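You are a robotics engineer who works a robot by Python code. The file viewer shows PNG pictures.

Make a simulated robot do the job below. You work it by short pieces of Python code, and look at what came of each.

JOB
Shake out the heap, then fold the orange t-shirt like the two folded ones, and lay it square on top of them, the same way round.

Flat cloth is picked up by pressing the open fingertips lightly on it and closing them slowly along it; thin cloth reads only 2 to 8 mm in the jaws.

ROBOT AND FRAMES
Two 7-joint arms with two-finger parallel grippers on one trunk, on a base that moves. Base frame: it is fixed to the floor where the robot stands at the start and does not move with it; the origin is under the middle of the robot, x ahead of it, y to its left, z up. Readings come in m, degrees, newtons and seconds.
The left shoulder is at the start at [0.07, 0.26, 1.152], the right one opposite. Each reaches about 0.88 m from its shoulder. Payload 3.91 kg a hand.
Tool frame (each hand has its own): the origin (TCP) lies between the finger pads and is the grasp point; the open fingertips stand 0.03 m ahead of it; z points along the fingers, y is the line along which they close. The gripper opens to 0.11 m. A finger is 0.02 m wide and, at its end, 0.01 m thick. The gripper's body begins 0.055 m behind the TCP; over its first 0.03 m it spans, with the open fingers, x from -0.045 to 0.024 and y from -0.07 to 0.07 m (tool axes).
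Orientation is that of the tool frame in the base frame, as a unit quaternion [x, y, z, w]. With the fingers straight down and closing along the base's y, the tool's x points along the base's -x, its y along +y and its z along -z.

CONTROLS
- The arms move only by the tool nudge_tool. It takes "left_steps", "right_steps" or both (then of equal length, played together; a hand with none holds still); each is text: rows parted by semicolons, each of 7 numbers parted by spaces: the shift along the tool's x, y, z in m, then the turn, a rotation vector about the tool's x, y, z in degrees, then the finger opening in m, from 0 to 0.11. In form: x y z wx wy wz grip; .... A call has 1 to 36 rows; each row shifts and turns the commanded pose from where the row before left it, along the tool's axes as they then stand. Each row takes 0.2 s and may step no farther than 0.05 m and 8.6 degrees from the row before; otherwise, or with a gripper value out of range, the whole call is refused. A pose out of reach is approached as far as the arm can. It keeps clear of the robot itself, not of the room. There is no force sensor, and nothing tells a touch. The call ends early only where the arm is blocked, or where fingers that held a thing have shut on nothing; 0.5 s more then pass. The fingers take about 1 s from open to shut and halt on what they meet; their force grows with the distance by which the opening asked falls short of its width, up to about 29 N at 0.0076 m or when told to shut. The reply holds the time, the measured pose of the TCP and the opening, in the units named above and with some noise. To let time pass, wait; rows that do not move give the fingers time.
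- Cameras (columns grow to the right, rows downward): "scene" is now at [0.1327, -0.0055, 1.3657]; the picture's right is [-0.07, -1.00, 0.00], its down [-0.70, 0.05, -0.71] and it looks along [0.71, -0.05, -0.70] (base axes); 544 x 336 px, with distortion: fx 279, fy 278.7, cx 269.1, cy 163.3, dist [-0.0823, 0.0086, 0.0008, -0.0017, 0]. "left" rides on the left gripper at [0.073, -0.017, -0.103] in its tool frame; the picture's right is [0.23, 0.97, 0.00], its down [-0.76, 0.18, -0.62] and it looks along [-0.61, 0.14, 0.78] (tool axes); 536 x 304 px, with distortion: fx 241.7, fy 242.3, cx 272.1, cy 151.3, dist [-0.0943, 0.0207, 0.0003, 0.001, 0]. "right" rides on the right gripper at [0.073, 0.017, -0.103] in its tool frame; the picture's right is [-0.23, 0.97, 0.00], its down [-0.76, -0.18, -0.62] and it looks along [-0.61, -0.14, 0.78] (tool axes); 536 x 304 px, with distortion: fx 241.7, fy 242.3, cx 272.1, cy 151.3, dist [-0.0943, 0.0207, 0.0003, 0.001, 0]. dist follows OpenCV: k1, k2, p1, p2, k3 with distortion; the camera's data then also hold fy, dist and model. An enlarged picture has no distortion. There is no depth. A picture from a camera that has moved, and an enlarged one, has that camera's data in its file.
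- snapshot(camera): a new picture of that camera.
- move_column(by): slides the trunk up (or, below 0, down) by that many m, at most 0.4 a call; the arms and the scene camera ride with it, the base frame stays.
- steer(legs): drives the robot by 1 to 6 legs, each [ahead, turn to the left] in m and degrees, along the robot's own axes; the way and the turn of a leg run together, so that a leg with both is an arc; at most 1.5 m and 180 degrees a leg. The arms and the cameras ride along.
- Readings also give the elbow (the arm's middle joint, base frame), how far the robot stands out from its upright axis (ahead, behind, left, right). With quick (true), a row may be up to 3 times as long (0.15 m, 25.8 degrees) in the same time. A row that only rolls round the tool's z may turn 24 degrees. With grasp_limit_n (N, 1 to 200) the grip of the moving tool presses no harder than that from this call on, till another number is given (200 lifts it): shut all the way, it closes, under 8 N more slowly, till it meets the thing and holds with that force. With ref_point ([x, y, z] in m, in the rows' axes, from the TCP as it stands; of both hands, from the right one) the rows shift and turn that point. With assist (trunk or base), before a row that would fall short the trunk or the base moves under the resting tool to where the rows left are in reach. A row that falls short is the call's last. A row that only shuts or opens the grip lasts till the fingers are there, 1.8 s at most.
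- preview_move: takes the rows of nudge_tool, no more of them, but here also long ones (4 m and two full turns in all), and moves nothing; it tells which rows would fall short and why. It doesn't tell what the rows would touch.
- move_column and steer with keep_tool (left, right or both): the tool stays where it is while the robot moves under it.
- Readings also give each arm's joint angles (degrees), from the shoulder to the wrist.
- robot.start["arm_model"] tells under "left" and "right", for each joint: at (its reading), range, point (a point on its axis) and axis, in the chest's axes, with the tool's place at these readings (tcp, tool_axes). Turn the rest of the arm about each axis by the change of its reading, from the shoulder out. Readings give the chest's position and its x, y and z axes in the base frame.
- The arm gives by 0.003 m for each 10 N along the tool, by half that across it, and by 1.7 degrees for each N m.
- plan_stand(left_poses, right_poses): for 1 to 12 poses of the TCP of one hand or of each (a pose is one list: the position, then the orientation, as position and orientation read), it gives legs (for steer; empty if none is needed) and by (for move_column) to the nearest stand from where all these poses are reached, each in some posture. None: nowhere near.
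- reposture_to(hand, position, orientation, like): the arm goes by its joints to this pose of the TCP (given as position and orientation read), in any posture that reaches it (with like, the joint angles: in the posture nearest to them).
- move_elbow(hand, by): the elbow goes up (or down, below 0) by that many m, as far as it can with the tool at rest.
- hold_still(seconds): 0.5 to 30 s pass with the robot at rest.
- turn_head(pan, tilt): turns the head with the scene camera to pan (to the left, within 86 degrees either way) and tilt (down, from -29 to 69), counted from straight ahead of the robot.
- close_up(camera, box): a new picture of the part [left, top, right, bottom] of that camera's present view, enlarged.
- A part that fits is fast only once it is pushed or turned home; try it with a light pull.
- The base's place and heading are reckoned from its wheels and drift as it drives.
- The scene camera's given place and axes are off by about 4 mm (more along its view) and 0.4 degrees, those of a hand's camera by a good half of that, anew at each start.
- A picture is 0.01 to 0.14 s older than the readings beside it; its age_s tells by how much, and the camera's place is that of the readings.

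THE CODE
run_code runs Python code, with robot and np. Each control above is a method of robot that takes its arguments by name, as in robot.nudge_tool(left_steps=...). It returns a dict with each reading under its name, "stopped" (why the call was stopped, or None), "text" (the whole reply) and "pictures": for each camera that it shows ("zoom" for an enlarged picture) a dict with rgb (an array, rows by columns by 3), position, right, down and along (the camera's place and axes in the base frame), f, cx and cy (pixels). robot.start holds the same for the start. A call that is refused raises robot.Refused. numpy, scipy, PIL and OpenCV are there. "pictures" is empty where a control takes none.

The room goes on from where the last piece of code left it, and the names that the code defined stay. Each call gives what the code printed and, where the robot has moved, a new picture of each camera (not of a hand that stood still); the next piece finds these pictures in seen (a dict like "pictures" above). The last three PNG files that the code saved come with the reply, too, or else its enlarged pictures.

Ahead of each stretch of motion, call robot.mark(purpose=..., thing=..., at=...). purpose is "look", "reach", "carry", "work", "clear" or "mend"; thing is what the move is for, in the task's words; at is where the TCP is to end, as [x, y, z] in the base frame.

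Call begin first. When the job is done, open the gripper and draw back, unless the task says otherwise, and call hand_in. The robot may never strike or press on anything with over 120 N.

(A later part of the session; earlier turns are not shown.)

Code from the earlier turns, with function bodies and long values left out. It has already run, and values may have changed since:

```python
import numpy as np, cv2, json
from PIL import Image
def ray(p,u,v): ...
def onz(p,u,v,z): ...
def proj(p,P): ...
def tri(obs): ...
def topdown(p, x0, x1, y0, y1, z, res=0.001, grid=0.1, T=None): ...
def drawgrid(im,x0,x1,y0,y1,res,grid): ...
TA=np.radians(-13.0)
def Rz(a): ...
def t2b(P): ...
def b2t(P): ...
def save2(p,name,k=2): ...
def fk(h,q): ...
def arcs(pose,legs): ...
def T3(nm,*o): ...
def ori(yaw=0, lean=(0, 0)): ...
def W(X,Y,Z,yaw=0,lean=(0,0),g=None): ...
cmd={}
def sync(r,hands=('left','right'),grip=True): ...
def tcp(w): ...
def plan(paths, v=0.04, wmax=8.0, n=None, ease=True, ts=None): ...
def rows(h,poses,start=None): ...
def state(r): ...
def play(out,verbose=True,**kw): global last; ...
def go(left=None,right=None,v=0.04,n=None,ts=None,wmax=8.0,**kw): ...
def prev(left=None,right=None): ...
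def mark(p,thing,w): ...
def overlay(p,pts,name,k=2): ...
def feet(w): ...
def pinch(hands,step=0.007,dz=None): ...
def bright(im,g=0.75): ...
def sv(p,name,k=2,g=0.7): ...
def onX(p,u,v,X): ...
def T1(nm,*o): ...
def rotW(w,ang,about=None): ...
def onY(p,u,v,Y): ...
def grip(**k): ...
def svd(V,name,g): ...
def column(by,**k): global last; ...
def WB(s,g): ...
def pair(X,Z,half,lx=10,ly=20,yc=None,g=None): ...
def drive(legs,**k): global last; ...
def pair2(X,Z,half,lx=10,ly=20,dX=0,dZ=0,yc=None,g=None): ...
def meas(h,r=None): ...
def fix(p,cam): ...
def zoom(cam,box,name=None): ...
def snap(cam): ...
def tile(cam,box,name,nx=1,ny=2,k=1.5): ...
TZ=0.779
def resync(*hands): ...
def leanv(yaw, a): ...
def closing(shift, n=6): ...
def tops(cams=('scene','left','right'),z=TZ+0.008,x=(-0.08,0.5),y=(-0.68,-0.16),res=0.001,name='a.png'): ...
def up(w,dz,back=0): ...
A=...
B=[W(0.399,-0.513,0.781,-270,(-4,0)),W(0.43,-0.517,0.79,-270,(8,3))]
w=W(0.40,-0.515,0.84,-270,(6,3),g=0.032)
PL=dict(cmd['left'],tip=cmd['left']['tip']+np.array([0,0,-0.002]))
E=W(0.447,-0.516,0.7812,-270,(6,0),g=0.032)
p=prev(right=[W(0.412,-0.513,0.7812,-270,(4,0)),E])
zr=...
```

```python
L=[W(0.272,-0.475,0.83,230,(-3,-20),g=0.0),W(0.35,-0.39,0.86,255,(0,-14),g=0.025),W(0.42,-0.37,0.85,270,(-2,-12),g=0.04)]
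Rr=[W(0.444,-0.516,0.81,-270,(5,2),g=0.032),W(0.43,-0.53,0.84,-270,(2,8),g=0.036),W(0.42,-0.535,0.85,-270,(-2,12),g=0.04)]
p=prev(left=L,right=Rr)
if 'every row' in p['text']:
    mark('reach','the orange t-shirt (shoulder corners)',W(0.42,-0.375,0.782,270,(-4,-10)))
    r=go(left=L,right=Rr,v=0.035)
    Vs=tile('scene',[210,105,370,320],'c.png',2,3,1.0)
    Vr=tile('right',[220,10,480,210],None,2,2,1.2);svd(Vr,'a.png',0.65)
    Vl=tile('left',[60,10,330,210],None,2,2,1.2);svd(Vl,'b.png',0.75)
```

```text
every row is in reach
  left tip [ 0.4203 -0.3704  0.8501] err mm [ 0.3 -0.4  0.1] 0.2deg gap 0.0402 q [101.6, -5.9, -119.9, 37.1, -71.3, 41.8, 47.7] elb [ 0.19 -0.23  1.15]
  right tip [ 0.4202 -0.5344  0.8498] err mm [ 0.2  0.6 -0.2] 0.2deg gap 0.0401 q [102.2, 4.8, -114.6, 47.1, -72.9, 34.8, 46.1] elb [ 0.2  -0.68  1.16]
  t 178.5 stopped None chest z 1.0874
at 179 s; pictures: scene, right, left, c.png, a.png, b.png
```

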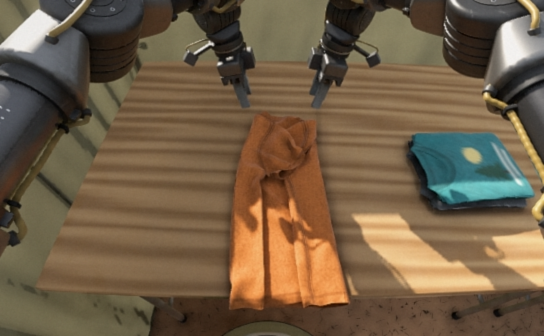

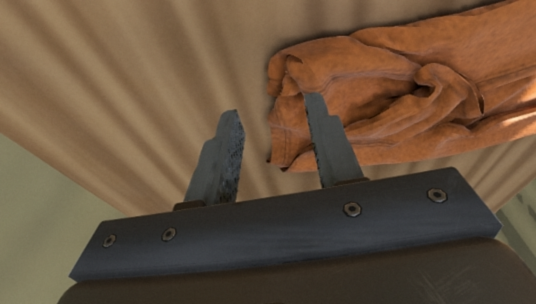

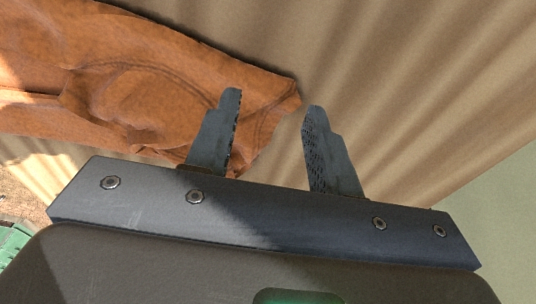

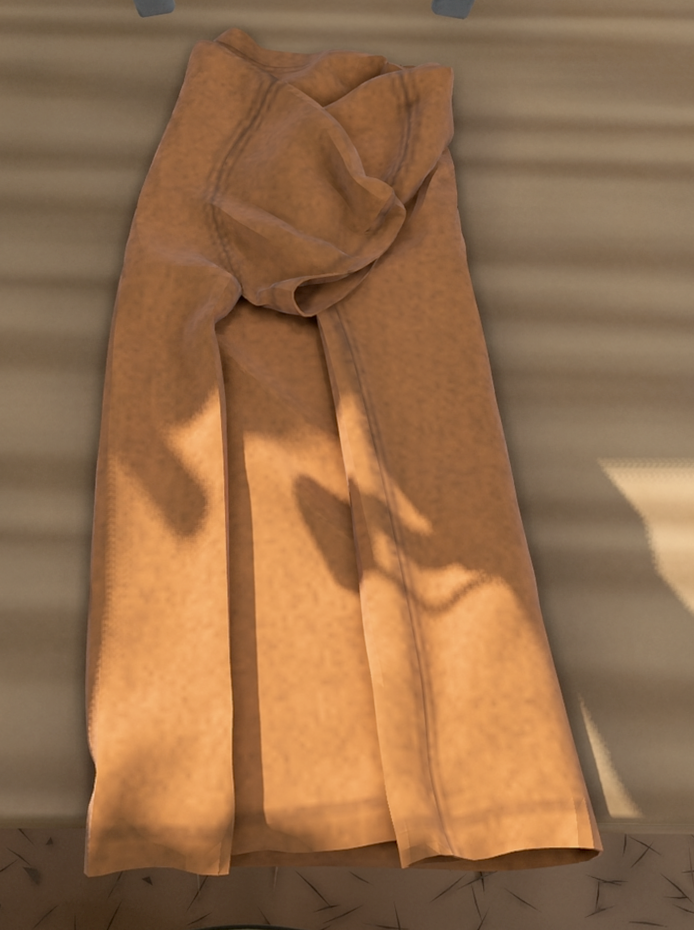

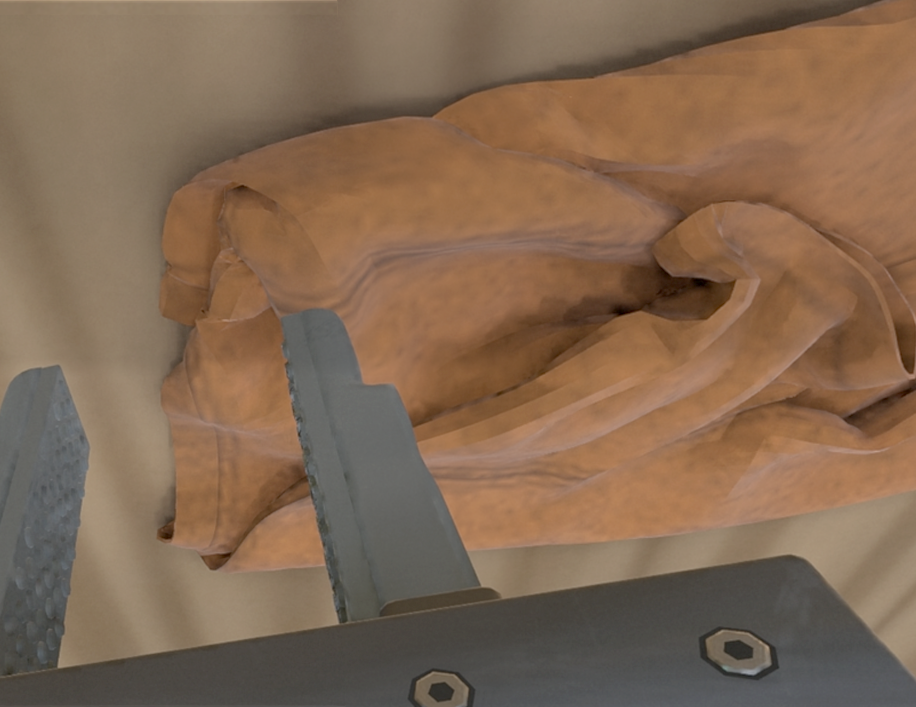

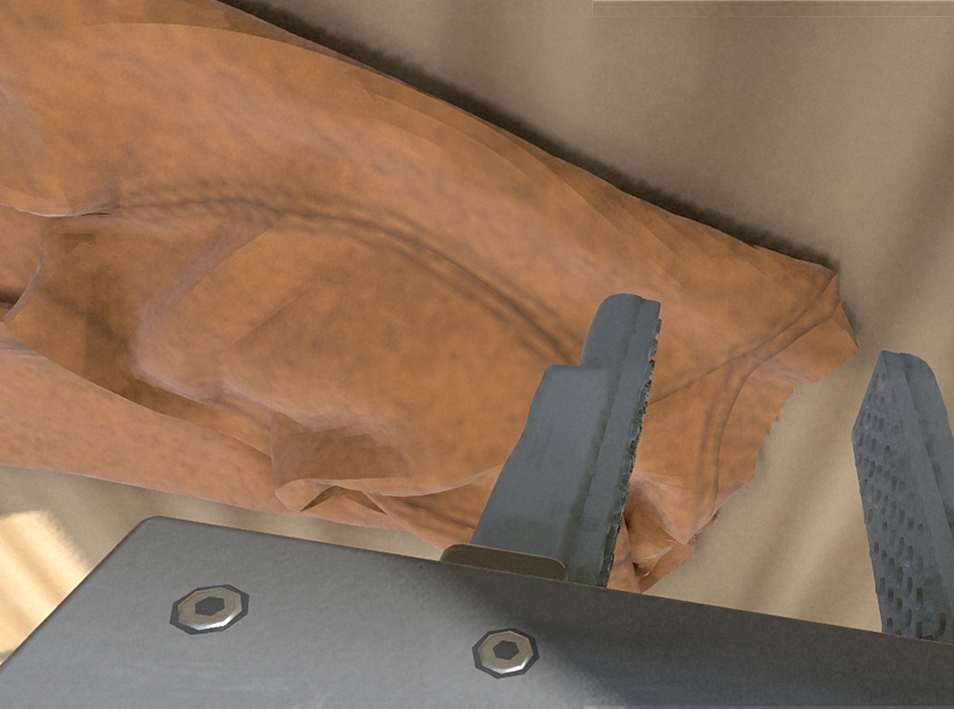

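```python
ims=[bright(topdown(V,-0.06,0.48,-0.62,-0.28,TZ+0.008,0.0007,grid=0.05,T=t2b),0.75) for V in (Vs,Vl,Vr)]
Image.fromarray(np.hstack(ims)).save('a.png')
T1('cornerL',(Vl,838,272),(Vr,213,568),(Vs,194,43))
T1('neckL',(Vl,858,348),(Vr,160,535),(Vs,232,28))
print('tab',b2t(onz(Vr,162,315,0.783)),'cornerR',b2t(onz(Vr,175,192,0.785)))
T1('flapR',(Vr,238,185),(Vs,452,67))
```

```text
cornerL [ 0.4359 -0.3852  0.7872] [0.0017, 0.002, 0.0009]
neckL [ 0.4504 -0.4091  0.7855] [0.001, 0.0016, 0.0018]
tab [ 0.4252 -0.5031  0.783 ] cornerR [ 0.4135 -0.5383  0.785 ]
flapR [ 0.3997 -0.5443  0.8015] [0.0009, 0.0009]
at 179 s; pictures: a.png
```

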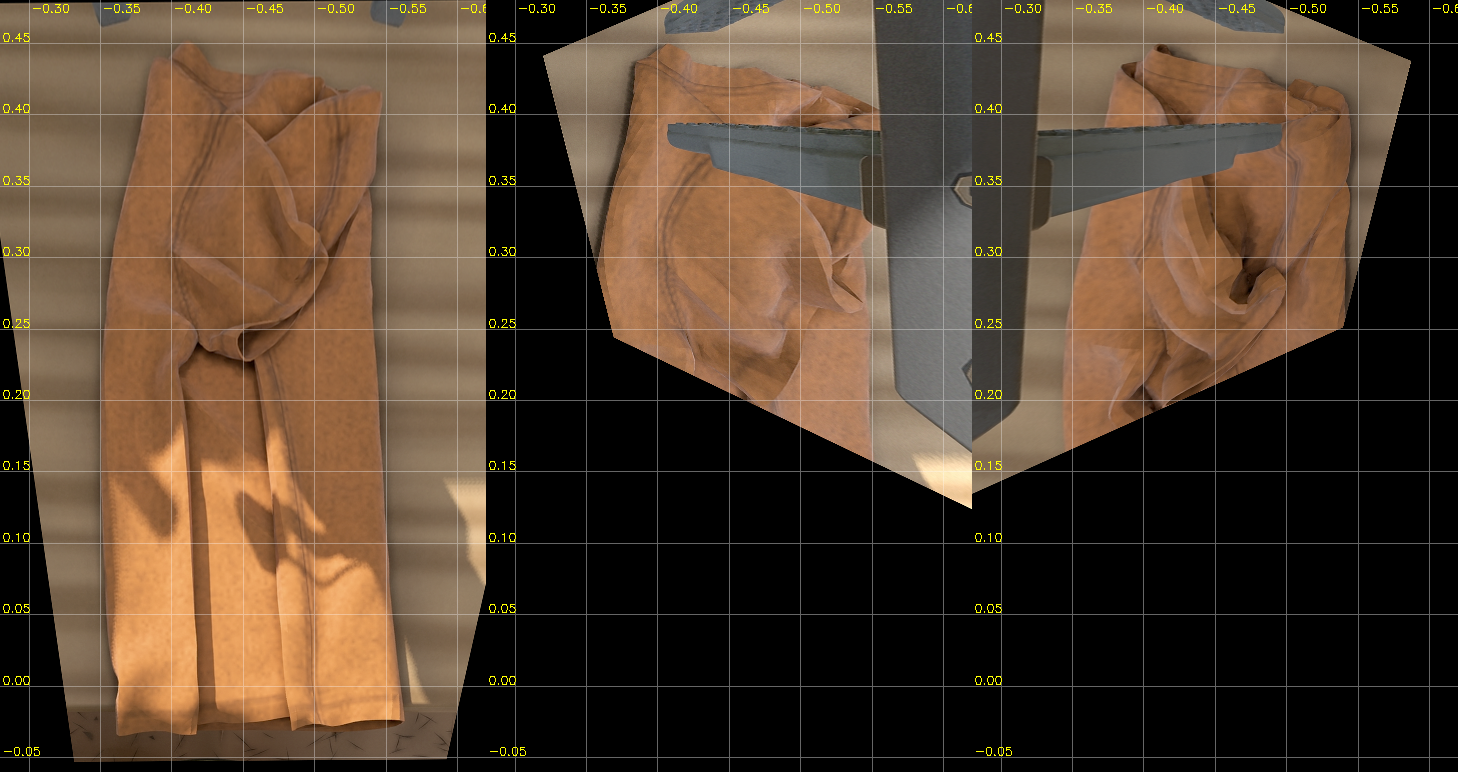

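```python
GR=W(0.4175,-0.522,0.7805,-270,(-4,6),g=0.034)
Rr=[W(0.425,-0.522,0.81,-270,(-3,7),g=0.034),W(0.425,-0.522,0.793,-270,(-4,6)),W(0.418,-0.522,0.788,-270,(-4,6)),GR]
PL=W(0.225,-0.515,0.7865,250,(0,-25),g=0.0)
L=[W(0.30,-0.44,0.86,260,(0,-20),g=0.01),W(0.235,-0.505,0.835,250,(0,-25),g=0.0),W(0.225,-0.515,0.80,250,(0,-25)),PL]
p=prev(left=L,right=Rr)
if 'every row' in p['text']:
    mark('reach','the orange t-shirt (right shoulder)',GR)
    r=go(left=L,right=Rr,ts=[4,3,2,2],n=12)
    zr=zoom('right',[180,10,460,190]);sv(zr,'a.png',2,0.65)
```

```text
every row is in reach
  left tip [ 0.2246 -0.5155  0.7888] err mm [-0.4 -0.5  2.3] 0.4deg gap 0.0 q [91.1, 5.1, -98.2, 97.0, -56.4, -0.4, 71.6] elb [ 0.2  -0.16  1.09]
  right tip [ 0.4178 -0.5223  0.7834] err mm [ 0.3 -0.3  2.9] 0.4deg gap 0.034 q [96.4, -4.3, -125.6, 37.0, -69.8, 39.3, 46.2] elb [ 0.2  -0.63  1.11]
  t 181.3 stopped None chest z 1.0873
at 181 s; pictures: scene, right, left, a.png
```

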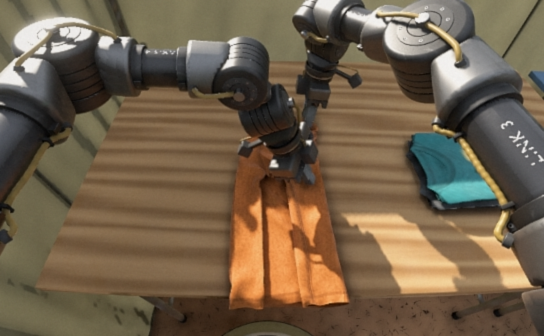

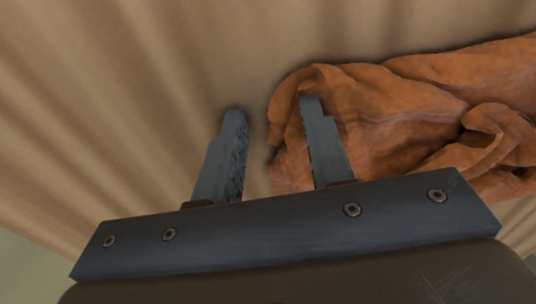

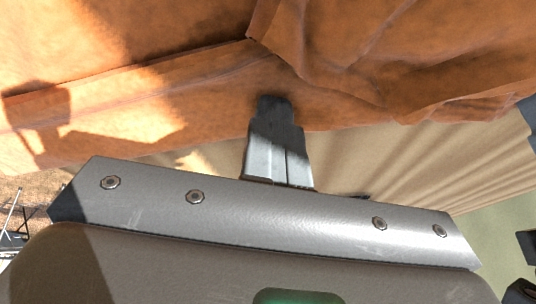

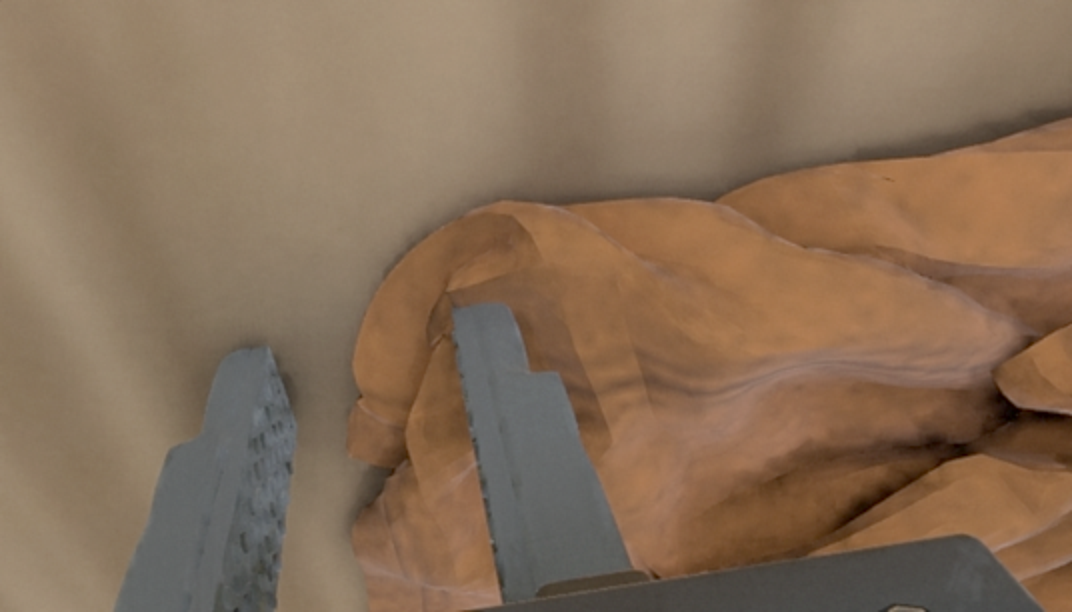

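```python
r=closing({'right':(-0.013,0,0.001)})
z1=zoom('right',[180,10,460,190]);sv(z1,'a.png',1.5,0.65)
if r['right_finger_gap']>0.0012:
    E=W(0.428,-0.526,0.790,-270,(0,6))
    mark('mend','the orange t-shirt (pull out the pleat)',E)
    r=go(right=[W(0.409,-0.523,0.787,-270,(-3,6)),E],ts=[1.5,5],n=7)
    zr=zoom('right',[180,10,460,190]);sv(zr,'b.png',2,0.65)
```

```text
left tip [ 0.2243 -0.5155  0.7887] err mm [-0.7 -0.5  2.2] 0.2deg gap 0.0 q [91.2, 4.9, -98.3, 96.9, -56.6, -0.4, 71.6] elb [ 0.2  -0.16  1.09]
  right tip [ 0.405  -0.5214  0.7847] err mm [0.5 0.6 3.2] 0.3deg gap 0.0028 q [97.1, -0.4, -119.4, 45.1, -71.0, 32.5, 49.1] elb [ 0.2  -0.65  1.12]
  t 182.9 stopped None chest z 1.0872
  left tip [ 0.2254 -0.5154  0.7887] err mm [ 0.4 -0.4  2.2] 0.1deg gap 0.0 q [91.3, 4.9, -98.3, 96.9, -56.7, -0.4, 71.6] elb [ 0.2  -0.16  1.09]
  right tip [ 0.4267 -0.5254  0.79  ] err mm [-1.3  0.6 -0. ] 0.4deg gap 0.0028 q [97.3, -1.1, -120.6, 42.0, -69.3, 31.9, 47.8] elb [ 0.2  -0.65  1.12]
  t 184.7 stopped None chest z 1.0872
at 185 s; pictures: scene, right, a.png, b.png
```

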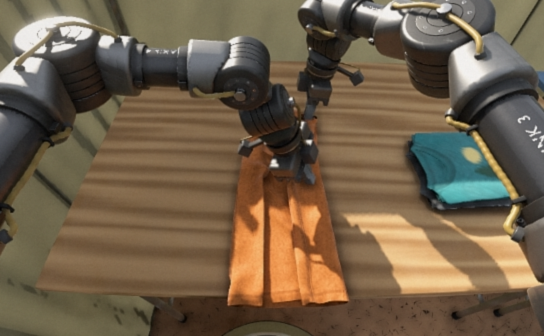

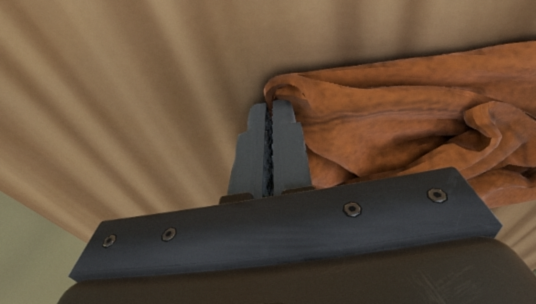

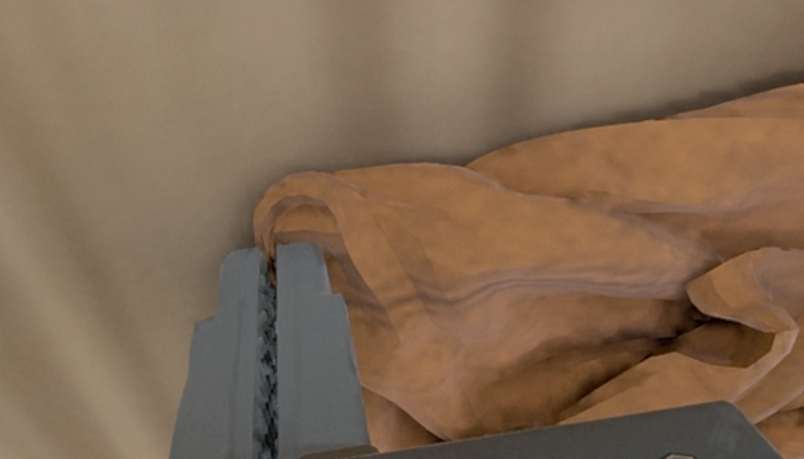

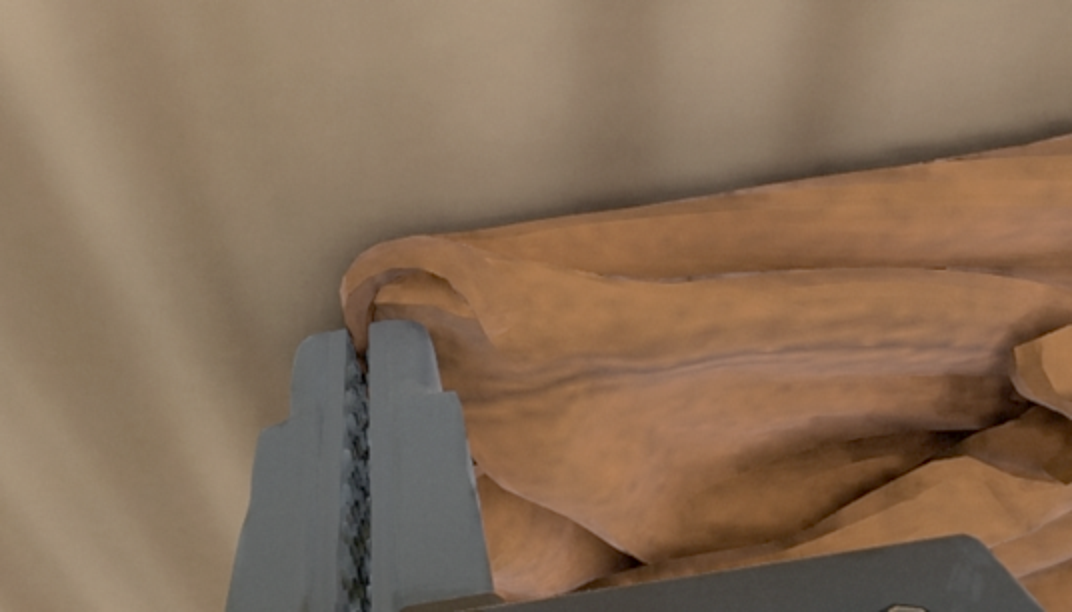

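```python
L=[W(0.228,-0.51,0.83,250,(0,-25),g=0.0),W(0.31,-0.43,0.86,260,(0,-20)),W(0.385,-0.40,0.845,270,(0,-15))]
mark('reach','the orange t-shirt (left shoulder)',W(0.39,-0.41,0.795,270,(0,-15)))
r=go(left=L,v=0.035)
Vs=tile('scene',[210,105,370,320],'c.png',2,3,1.0)
Vl=tile('left',[60,10,360,210],None,2,2,1.2);svd(Vl,'b.png',0.75)
Vr=tile('right',[220,10,530,210],None,2,2,1.0)
ims=[bright(topdown(V,-0.06,0.48,-0.62,-0.28,TZ+0.008,0.0007,grid=0.05,T=t2b),0.75) for V in (Vs,Vl,Vr)]
Image.fromarray(np.hstack(ims)).save('a.png')
```

```text
left tip [ 0.3852 -0.4     0.8448] err mm [ 0.2  0.  -0.2] 0.5deg gap 0.0 q [101.2, 2.7, -106.9, 59.5, -68.0, 26.0, 61.1] elb [ 0.2  -0.17  1.15]
  right tip [ 0.4281 -0.5263  0.7896] err mm [ 0.1 -0.3 -0.4] 0.2deg gap 0.0026 q [97.3, -1.0, -120.5, 42.2, -69.1, 31.5, 47.9] elb [ 0.2  -0.65  1.12]
  t 186.7 stopped None chest z 1.0875
at 187 s; pictures: scene, left, c.png, b.png, a.png
```

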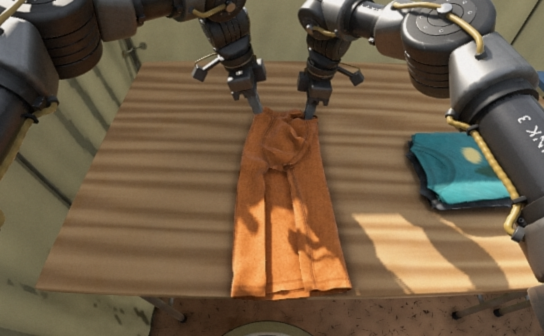

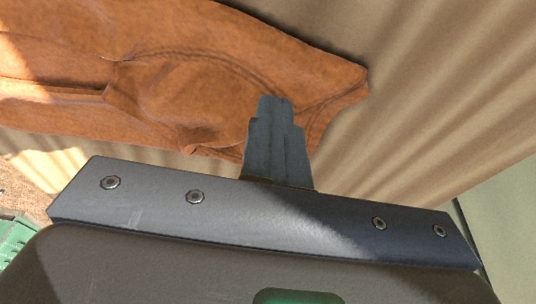

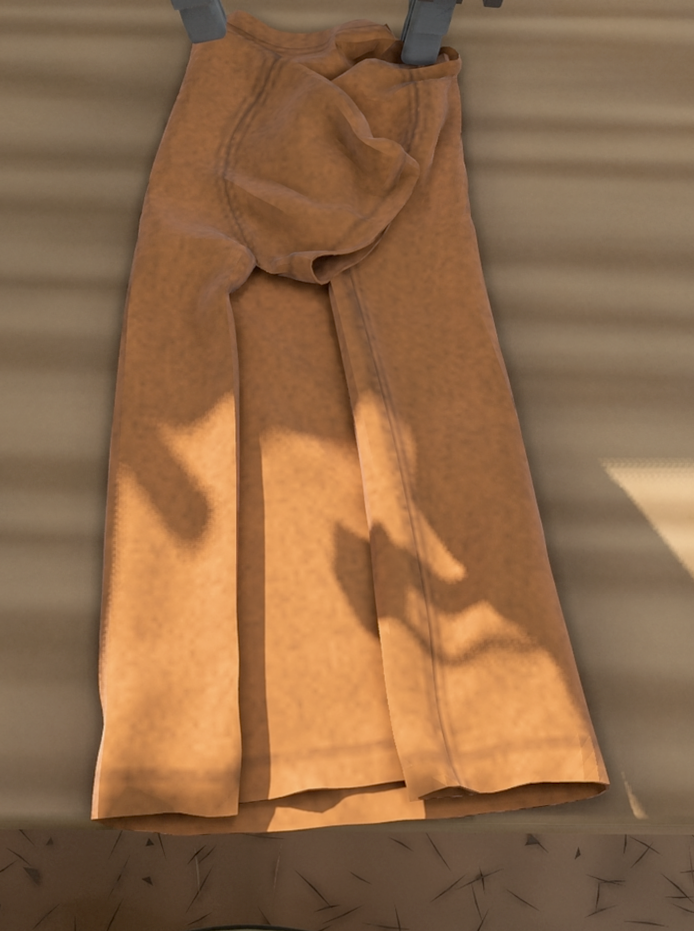

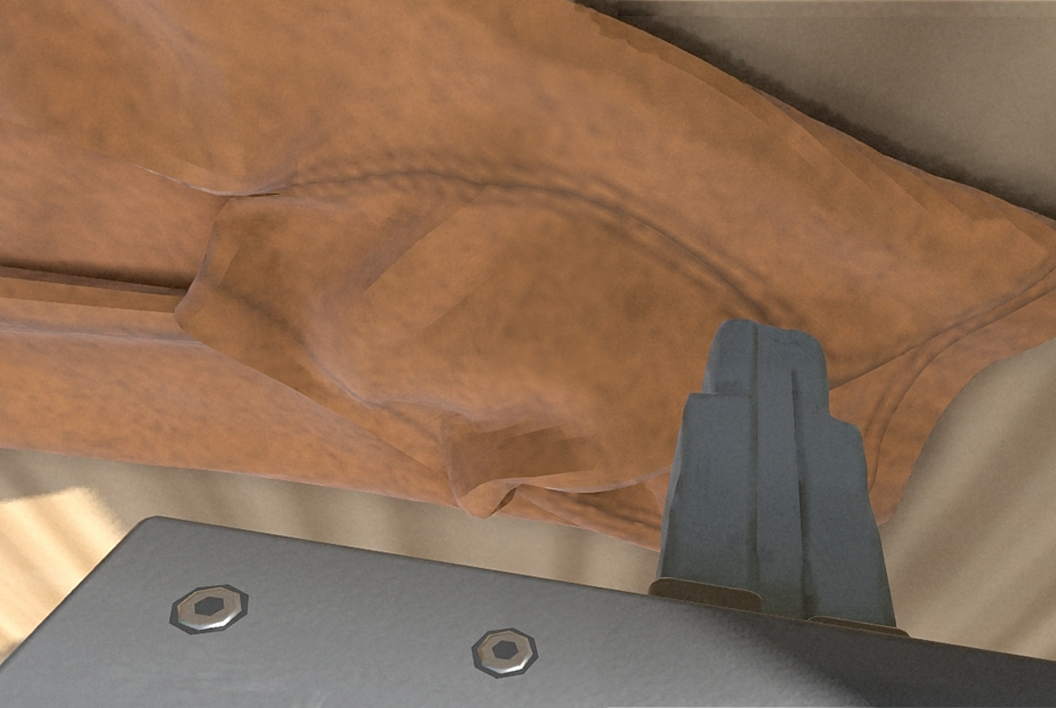

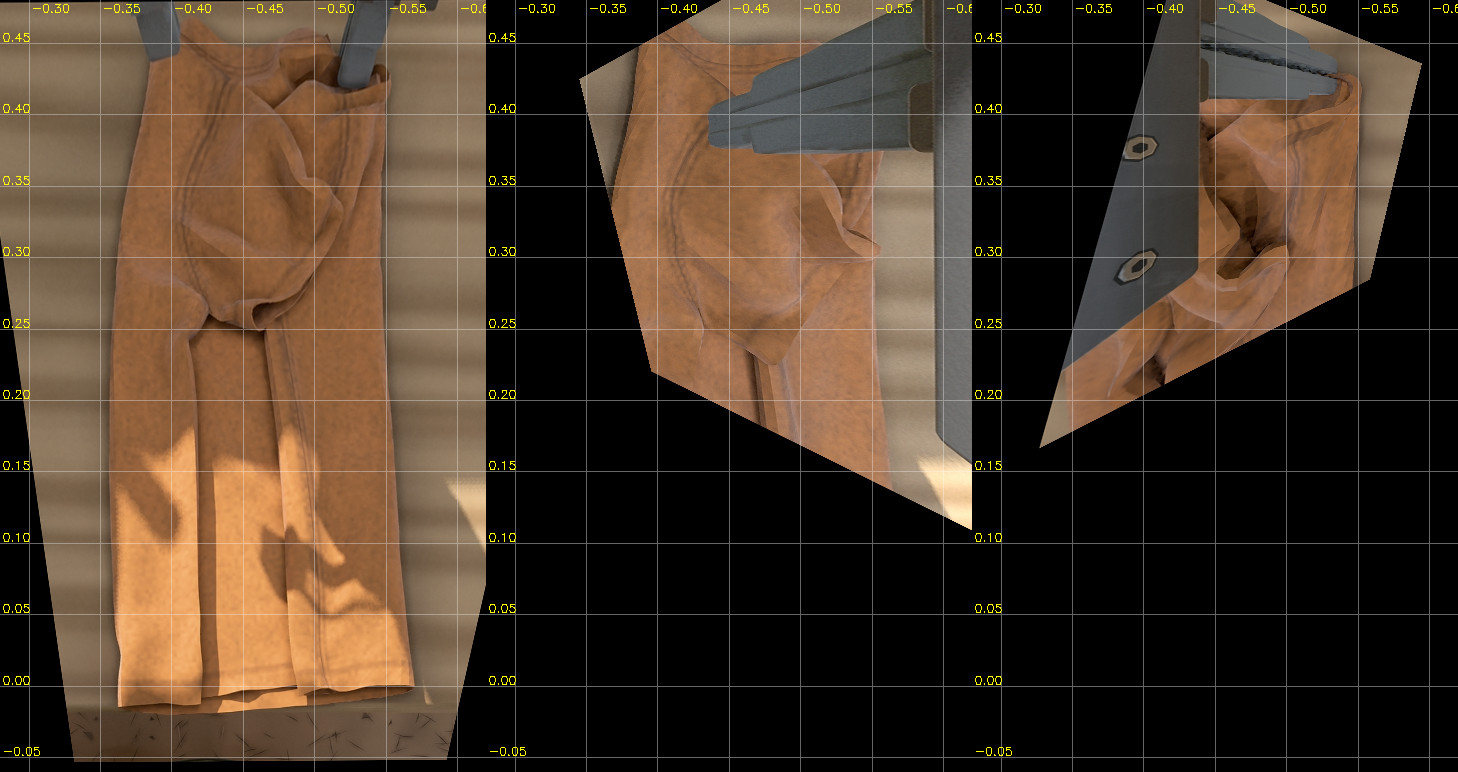

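```python
D0=W(0.404,-0.432,0.787,270,(0,-15),g=0.0);D1=W(0.402,-0.385,0.7868,270,(0,-12),g=0.0)
mark('mend','the orange t-shirt (widen the left fold at the shoulder)',D1)
p=prev(left=[D0,D1])
if 'every row' in p['text']:
    r=go(left=[W(0.402,-0.43,0.81,270,(0,-15)),D0],ts=[2,2.5],n=5)
    r=go(left=[D1],n=6)
    Vs=tile('scene',[210,95,370,320],'c.png',2,3,1.0)
    Vl=tile('left',[60,10,420,210],None,2,2,1.2);svd(Vl,'b.png',0.75)
    ims=[bright(topdown(V,-0.06,0.48,-0.62,-0.28,TZ+0.008,0.0007,grid=0.05,T=t2b),0.75) for V in (Vs,Vl)]
    Image.fromarray(np.hstack(ims)).save('a.png')
```

```text
every row is in reach
  left tip [ 0.4037 -0.4324  0.7871] err mm [-0.3 -0.4  0.1] 0.2deg gap 0.0 q [95.1, -6.3, -112.7, 44.0, -63.9, 29.0, 56.7] elb [ 0.19 -0.23  1.11]
  right tip [ 0.4281 -0.5261  0.7899] err mm [ 0.1 -0.1 -0.1] 0.2deg gap 0.0026 q [97.3, -1.0, -120.5, 42.2, -69.1, 31.5, 47.9] elb [ 0.2  -0.65  1.12]
  t 188.1 stopped None chest z 1.0876
  left tip [ 0.4024 -0.3854  0.7871] err mm [ 0.4 -0.4  0.3] 0.2deg gap 0.0 q [96.0, -0.6, -111.8, 50.8, -66.0, 25.6, 55.9] elb [ 0.2  -0.19  1.12]
  right tip [ 0.4279 -0.526   0.7898] err mm [-0.1  0.  -0.2] 0.2deg gap 0.0026 q [97.3, -1.0, -120.5, 42.2, -69.1, 31.5, 47.9] elb [ 0.2  -0.65  1.12]
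  t 189.9 stopped None chest z 1.0875
at 190 s; pictures: scene, left, c.png, b.png, a.png
```

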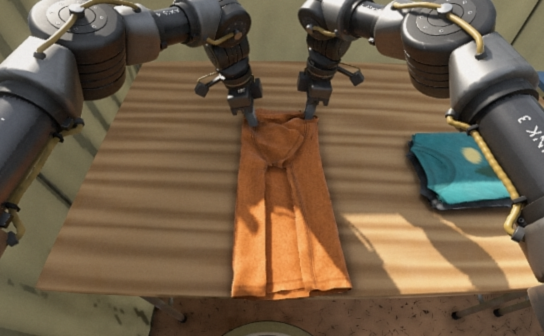

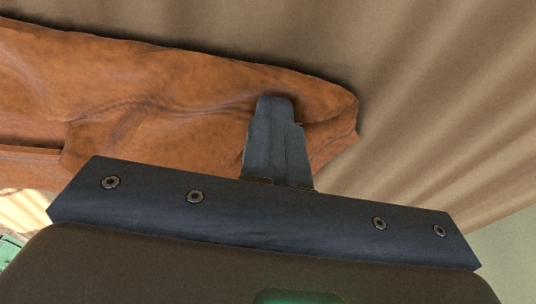

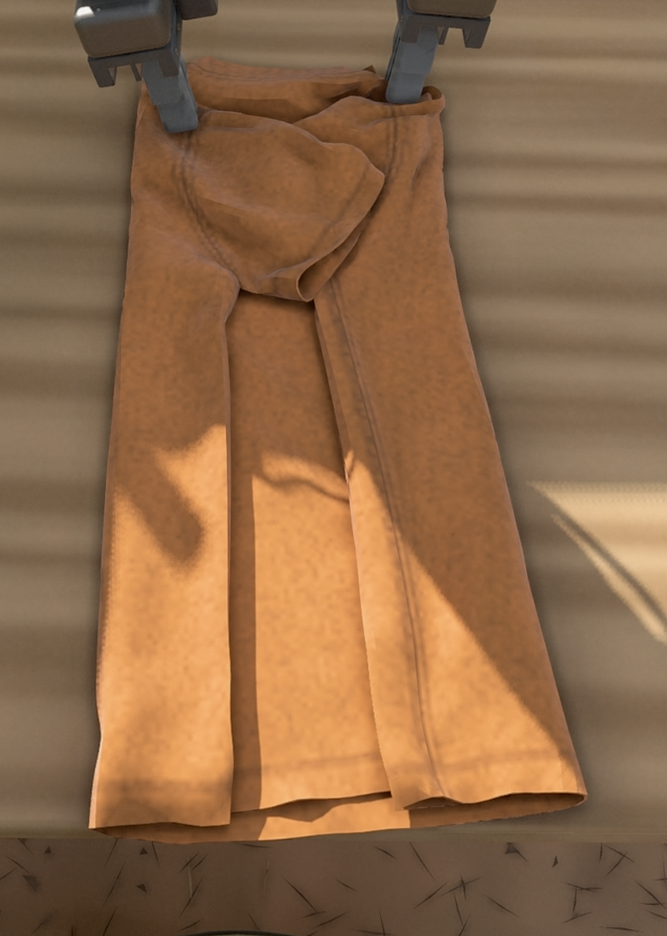

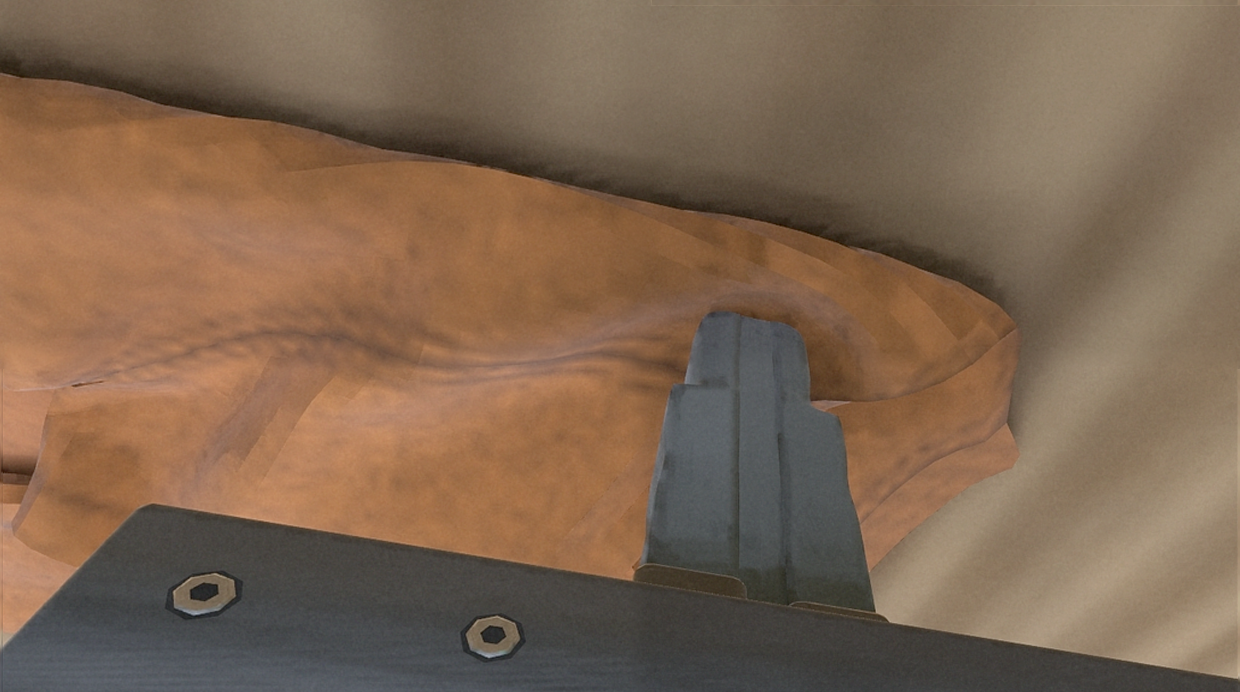

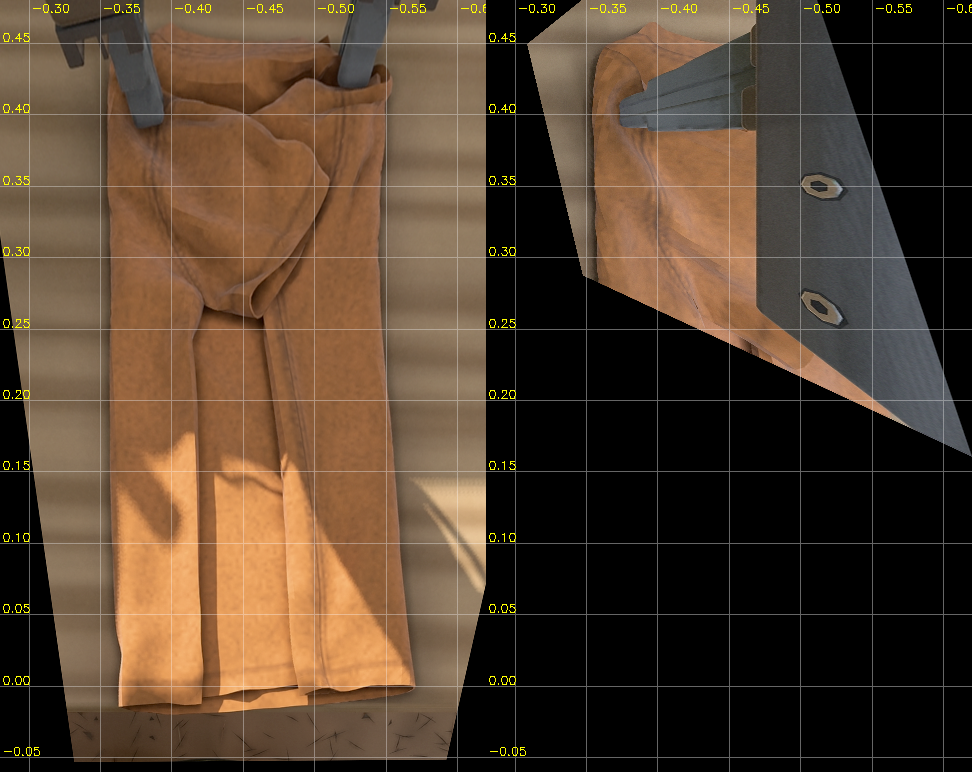

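```python
GL=W(0.446,-0.384,0.7825,270,(-4,-12),g=0.034)
L=[W(0.404,-0.385,0.812,270,(0,-12),g=0.01),W(0.44,-0.384,0.818,270,(-3,-12),g=0.034)]
p=prev(left=L+[GL,dict(GL,tip=t2b([0.433,-0.384,0.783]))])
if 'every row' in p['text']:
    mark('reach','the orange t-shirt (left shoulder)',GL)
    r=go(left=L,v=0.025)
    zl=zoom('left',[150,10,400,190]);overlay(zl,feet(GL),'a.png')
```

```text
left hand would fall short: row 3 (row 3: joint 3 at its end (1 is at the shoulder); short by 0.011 m and 0.0 degrees; another posture of the arm reaches the last pose; with assist the robot looks for a place from which the rows are in reach)
at 190 s; pictures: scene
```

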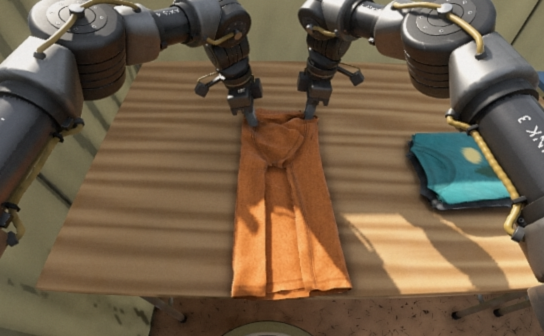

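```python
for ly,lx,g in [(-20,-4,0.030),(-25,-4,0.030),(-20,-2,0.030)]:
    GL=W(0.429+g/2,-0.386,0.7835,270,(lx,ly),g=g)
    L=[W(0.404,-0.385,0.812,270,(0,-14),g=0.01),W(0.44,-0.384,0.818,270,(-2,ly),g=g)]
    print(ly,lx);p=prev(left=L+[GL,dict(GL,tip=t2b([0.433,-0.384,0.783]))])
```

```text
-20 -4
every row is in reach
-25 -4
every row is in reach
-20 -2
every row is in reach
at 190 s; pictures: scene
```

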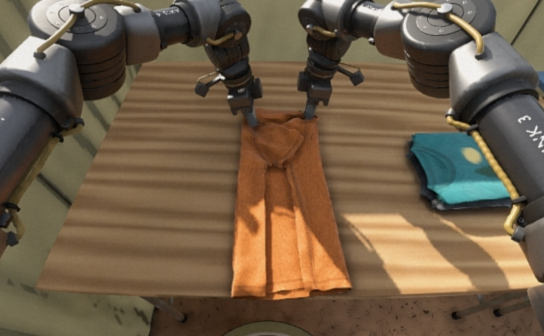

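```python
g=0.032
GL=W(0.429+g/2,-0.386,0.7835,270,(-4,-20),g=g)
L=[W(0.404,-0.385,0.812,270,(0,-14),g=0.01),W(0.44,-0.384,0.818,270,(-2,-20),g=g)]
mark('reach','the orange t-shirt (left shoulder)',GL)
r=go(left=L,v=0.025)
zl=zoom('left',[150,10,400,190]);overlay(zl,feet(GL),'a.png')
```

```text
left tip [ 0.4398 -0.3842  0.8177] err mm [-0.2 -0.2 -0.3] 0.2deg gap 0.0319 q [96.5, -6.2, -123.3, 30.7, -60.9, 48.6, 49.2] elb [ 0.2  -0.23  1.11]
  right tip [ 0.4279 -0.5264  0.79  ] err mm [-0.1 -0.4 -0. ] 0.2deg gap 0.0026 q [97.2, -1.0, -120.5, 42.1, -69.1, 31.5, 47.9] elb [ 0.2  -0.65  1.12]
  t 190.9 stopped None chest z 1.0886
at 191 s; pictures: scene, left, a.png
```

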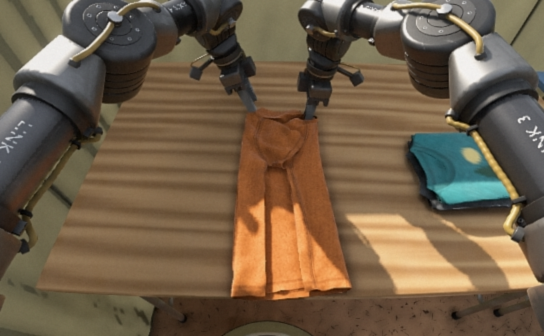

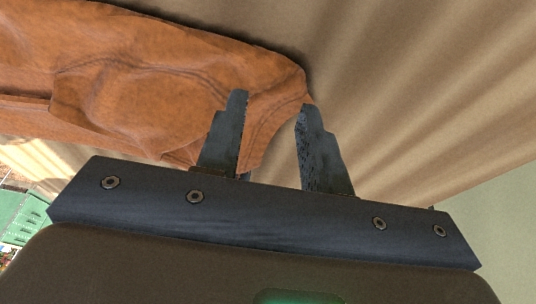

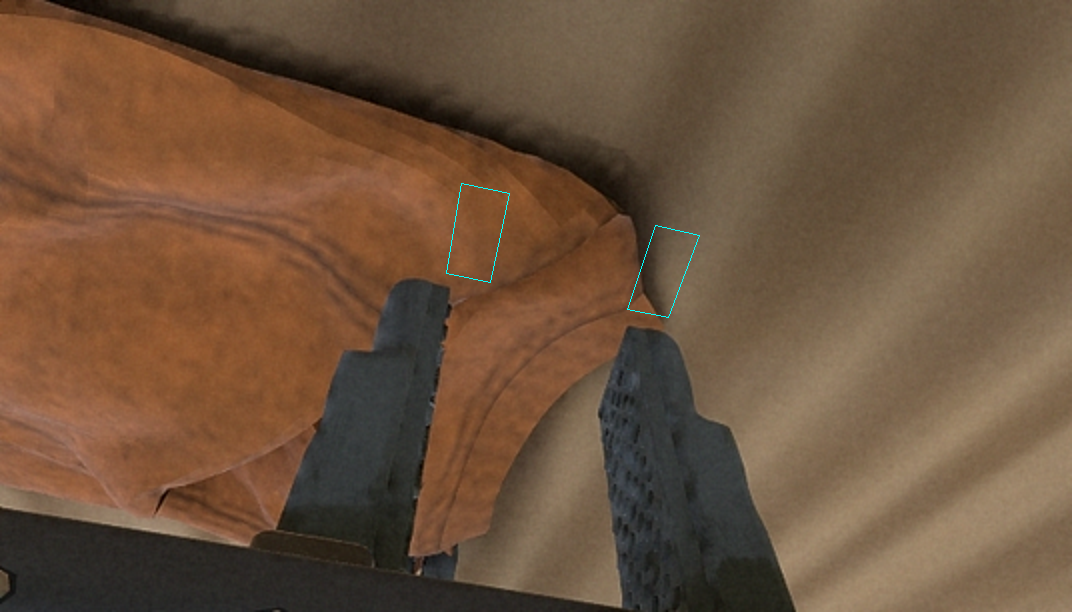

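```python
GL=W(0.4515,-0.385,0.784,270,(-3,-24),g=0.032)
p=prev(left=[W(0.450,-0.385,0.80,270,(-2,-23)),GL])
if 'every row' in p['text']:
    r=go(left=[W(0.450,-0.385,0.80,270,(-2,-23)),GL],ts=[2,2],n=5)
    z1=zoom('left',[150,10,400,190]);sv(z1,'a.png',1.5,0.7)
    dz=(meas('left')['tip']-cmd['left']['tip'])[2]
    r=closing({'left':(-0.012,0,max(-0.001,dz-0.0015))})
    z1=zoom('left',[150,10,400,190]);sv(z1,'b.png',1.5,0.7)
```

```text
every row is in reach
  left tip [ 0.451  -0.385   0.7865] err mm [-0.5 -0.   2.5] 0.1deg gap 0.0319 q [91.5, -8.3, -132.2, 22.8, -49.7, 58.6, 53.9] elb [ 0.19 -0.24  1.08]
  right tip [ 0.4274 -0.5261  0.7903] err mm [-0.6 -0.1  0.3] 0.2deg gap 0.0026 q [97.2, -1.0, -120.5, 42.1, -69.1, 31.5, 47.9] elb [ 0.2  -0.65  1.12]
  t 192.3 stopped None chest z 1.0886
  left tip [ 0.4404 -0.3852  0.7874] err mm [ 0.9 -0.2  2.4] 0.2deg gap 0.0018 q [92.5, -5.1, -121.8, 28.9, -57.5, 48.7, 48.2] elb [ 0.2  -0.22  1.09]
  right tip [ 0.4279 -0.5261  0.79  ] err mm [-0.1 -0.1 -0. ] 0.2deg gap 0.0026 q [97.2, -1.0, -120.5, 42.1, -69.1, 31.5, 47.9] elb [ 0.2  -0.65  1.12]
  t 193.9 stopped None chest z 1.0884
at 194 s; pictures: scene, left, a.png, b.png
```

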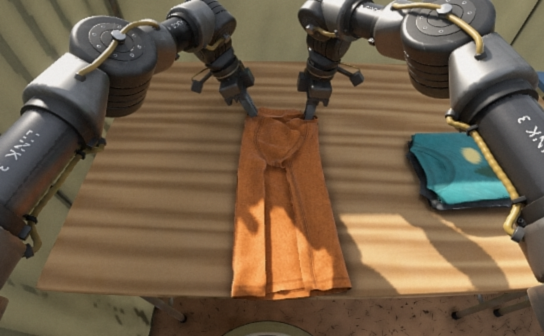

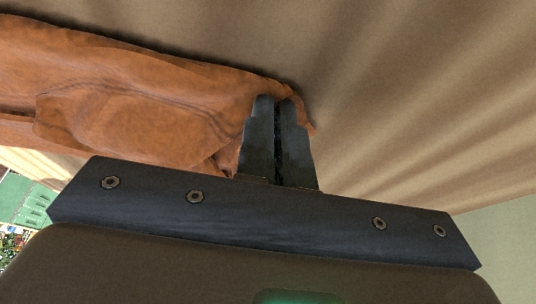

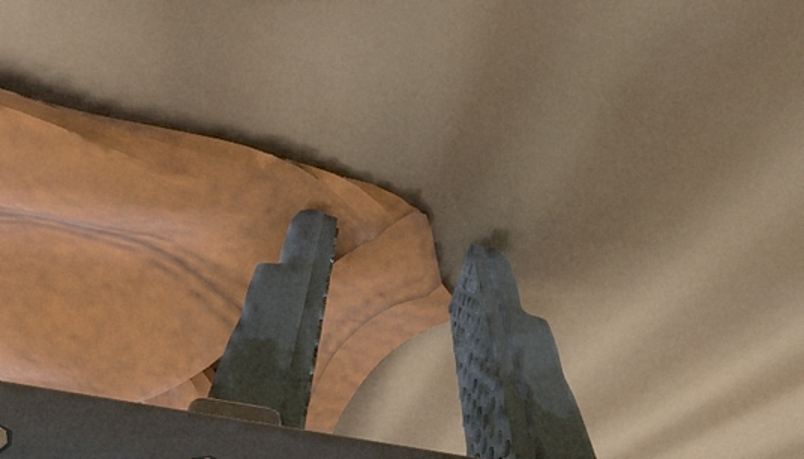

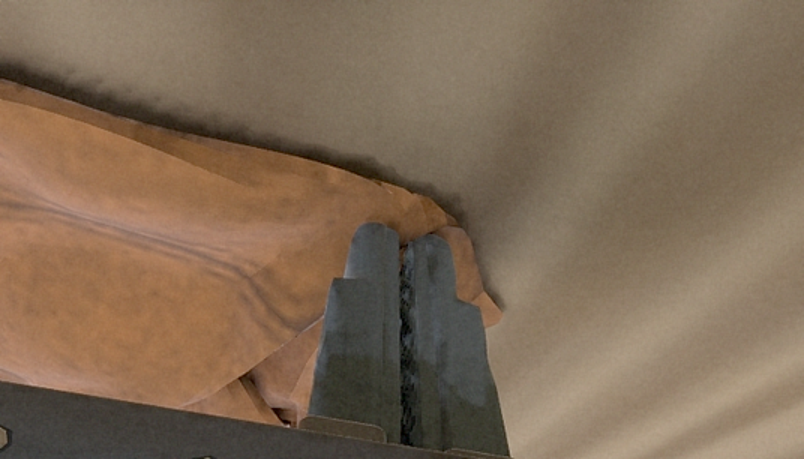

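```python
def sh(w,dx=0,dy=0,dz=0,g=None): return dict(tip=w['tip']+Rz(TA)@np.array([dx,dy,dz],float),R=w['R'],g=w['g'] if g is None else g)
wl=sh(cmd['left'],-0.03,0.002,0.0008);wr=sh(cmd['right'],-0.036,0,-0.003)
mark('work','the orange t-shirt (slide the hem over the edge)',wl)
r=go(left=[wl],right=[wr],n=7)
Vs=tile('scene',[210,95,370,330],'c.png',2,3,1.0)
z1=zoom('left',[150,10,400,190]);sv(z1,'b.png',1.5,0.7)
Image.fromarray(bright(topdown(Vs,-0.06,0.48,-0.62,-0.28,TZ+0.008,0.0007,grid=0.05,T=t2b),0.75)).save('a.png')
```

```text
left tip [ 0.4099 -0.3831  0.7877] err mm [ 0.4 -0.1  1.9] 0.2deg gap 0.0018 q [92.4, 4.5, -106.3, 47.8, -62.8, 31.1, 50.2] elb [ 0.2  -0.16  1.1 ]
  right tip [ 0.3924 -0.526   0.7862] err mm [ 0.4  0.  -0.8] 0.2deg gap 0.0026 q [97.6, 6.7, -112.1, 60.2, -70.0, 20.4, 56.3] elb [ 0.2  -0.7   1.13]
  t 196.4 stopped None chest z 1.0884
at 196 s; pictures: scene, right, left, c.png, b.png, a.png
```

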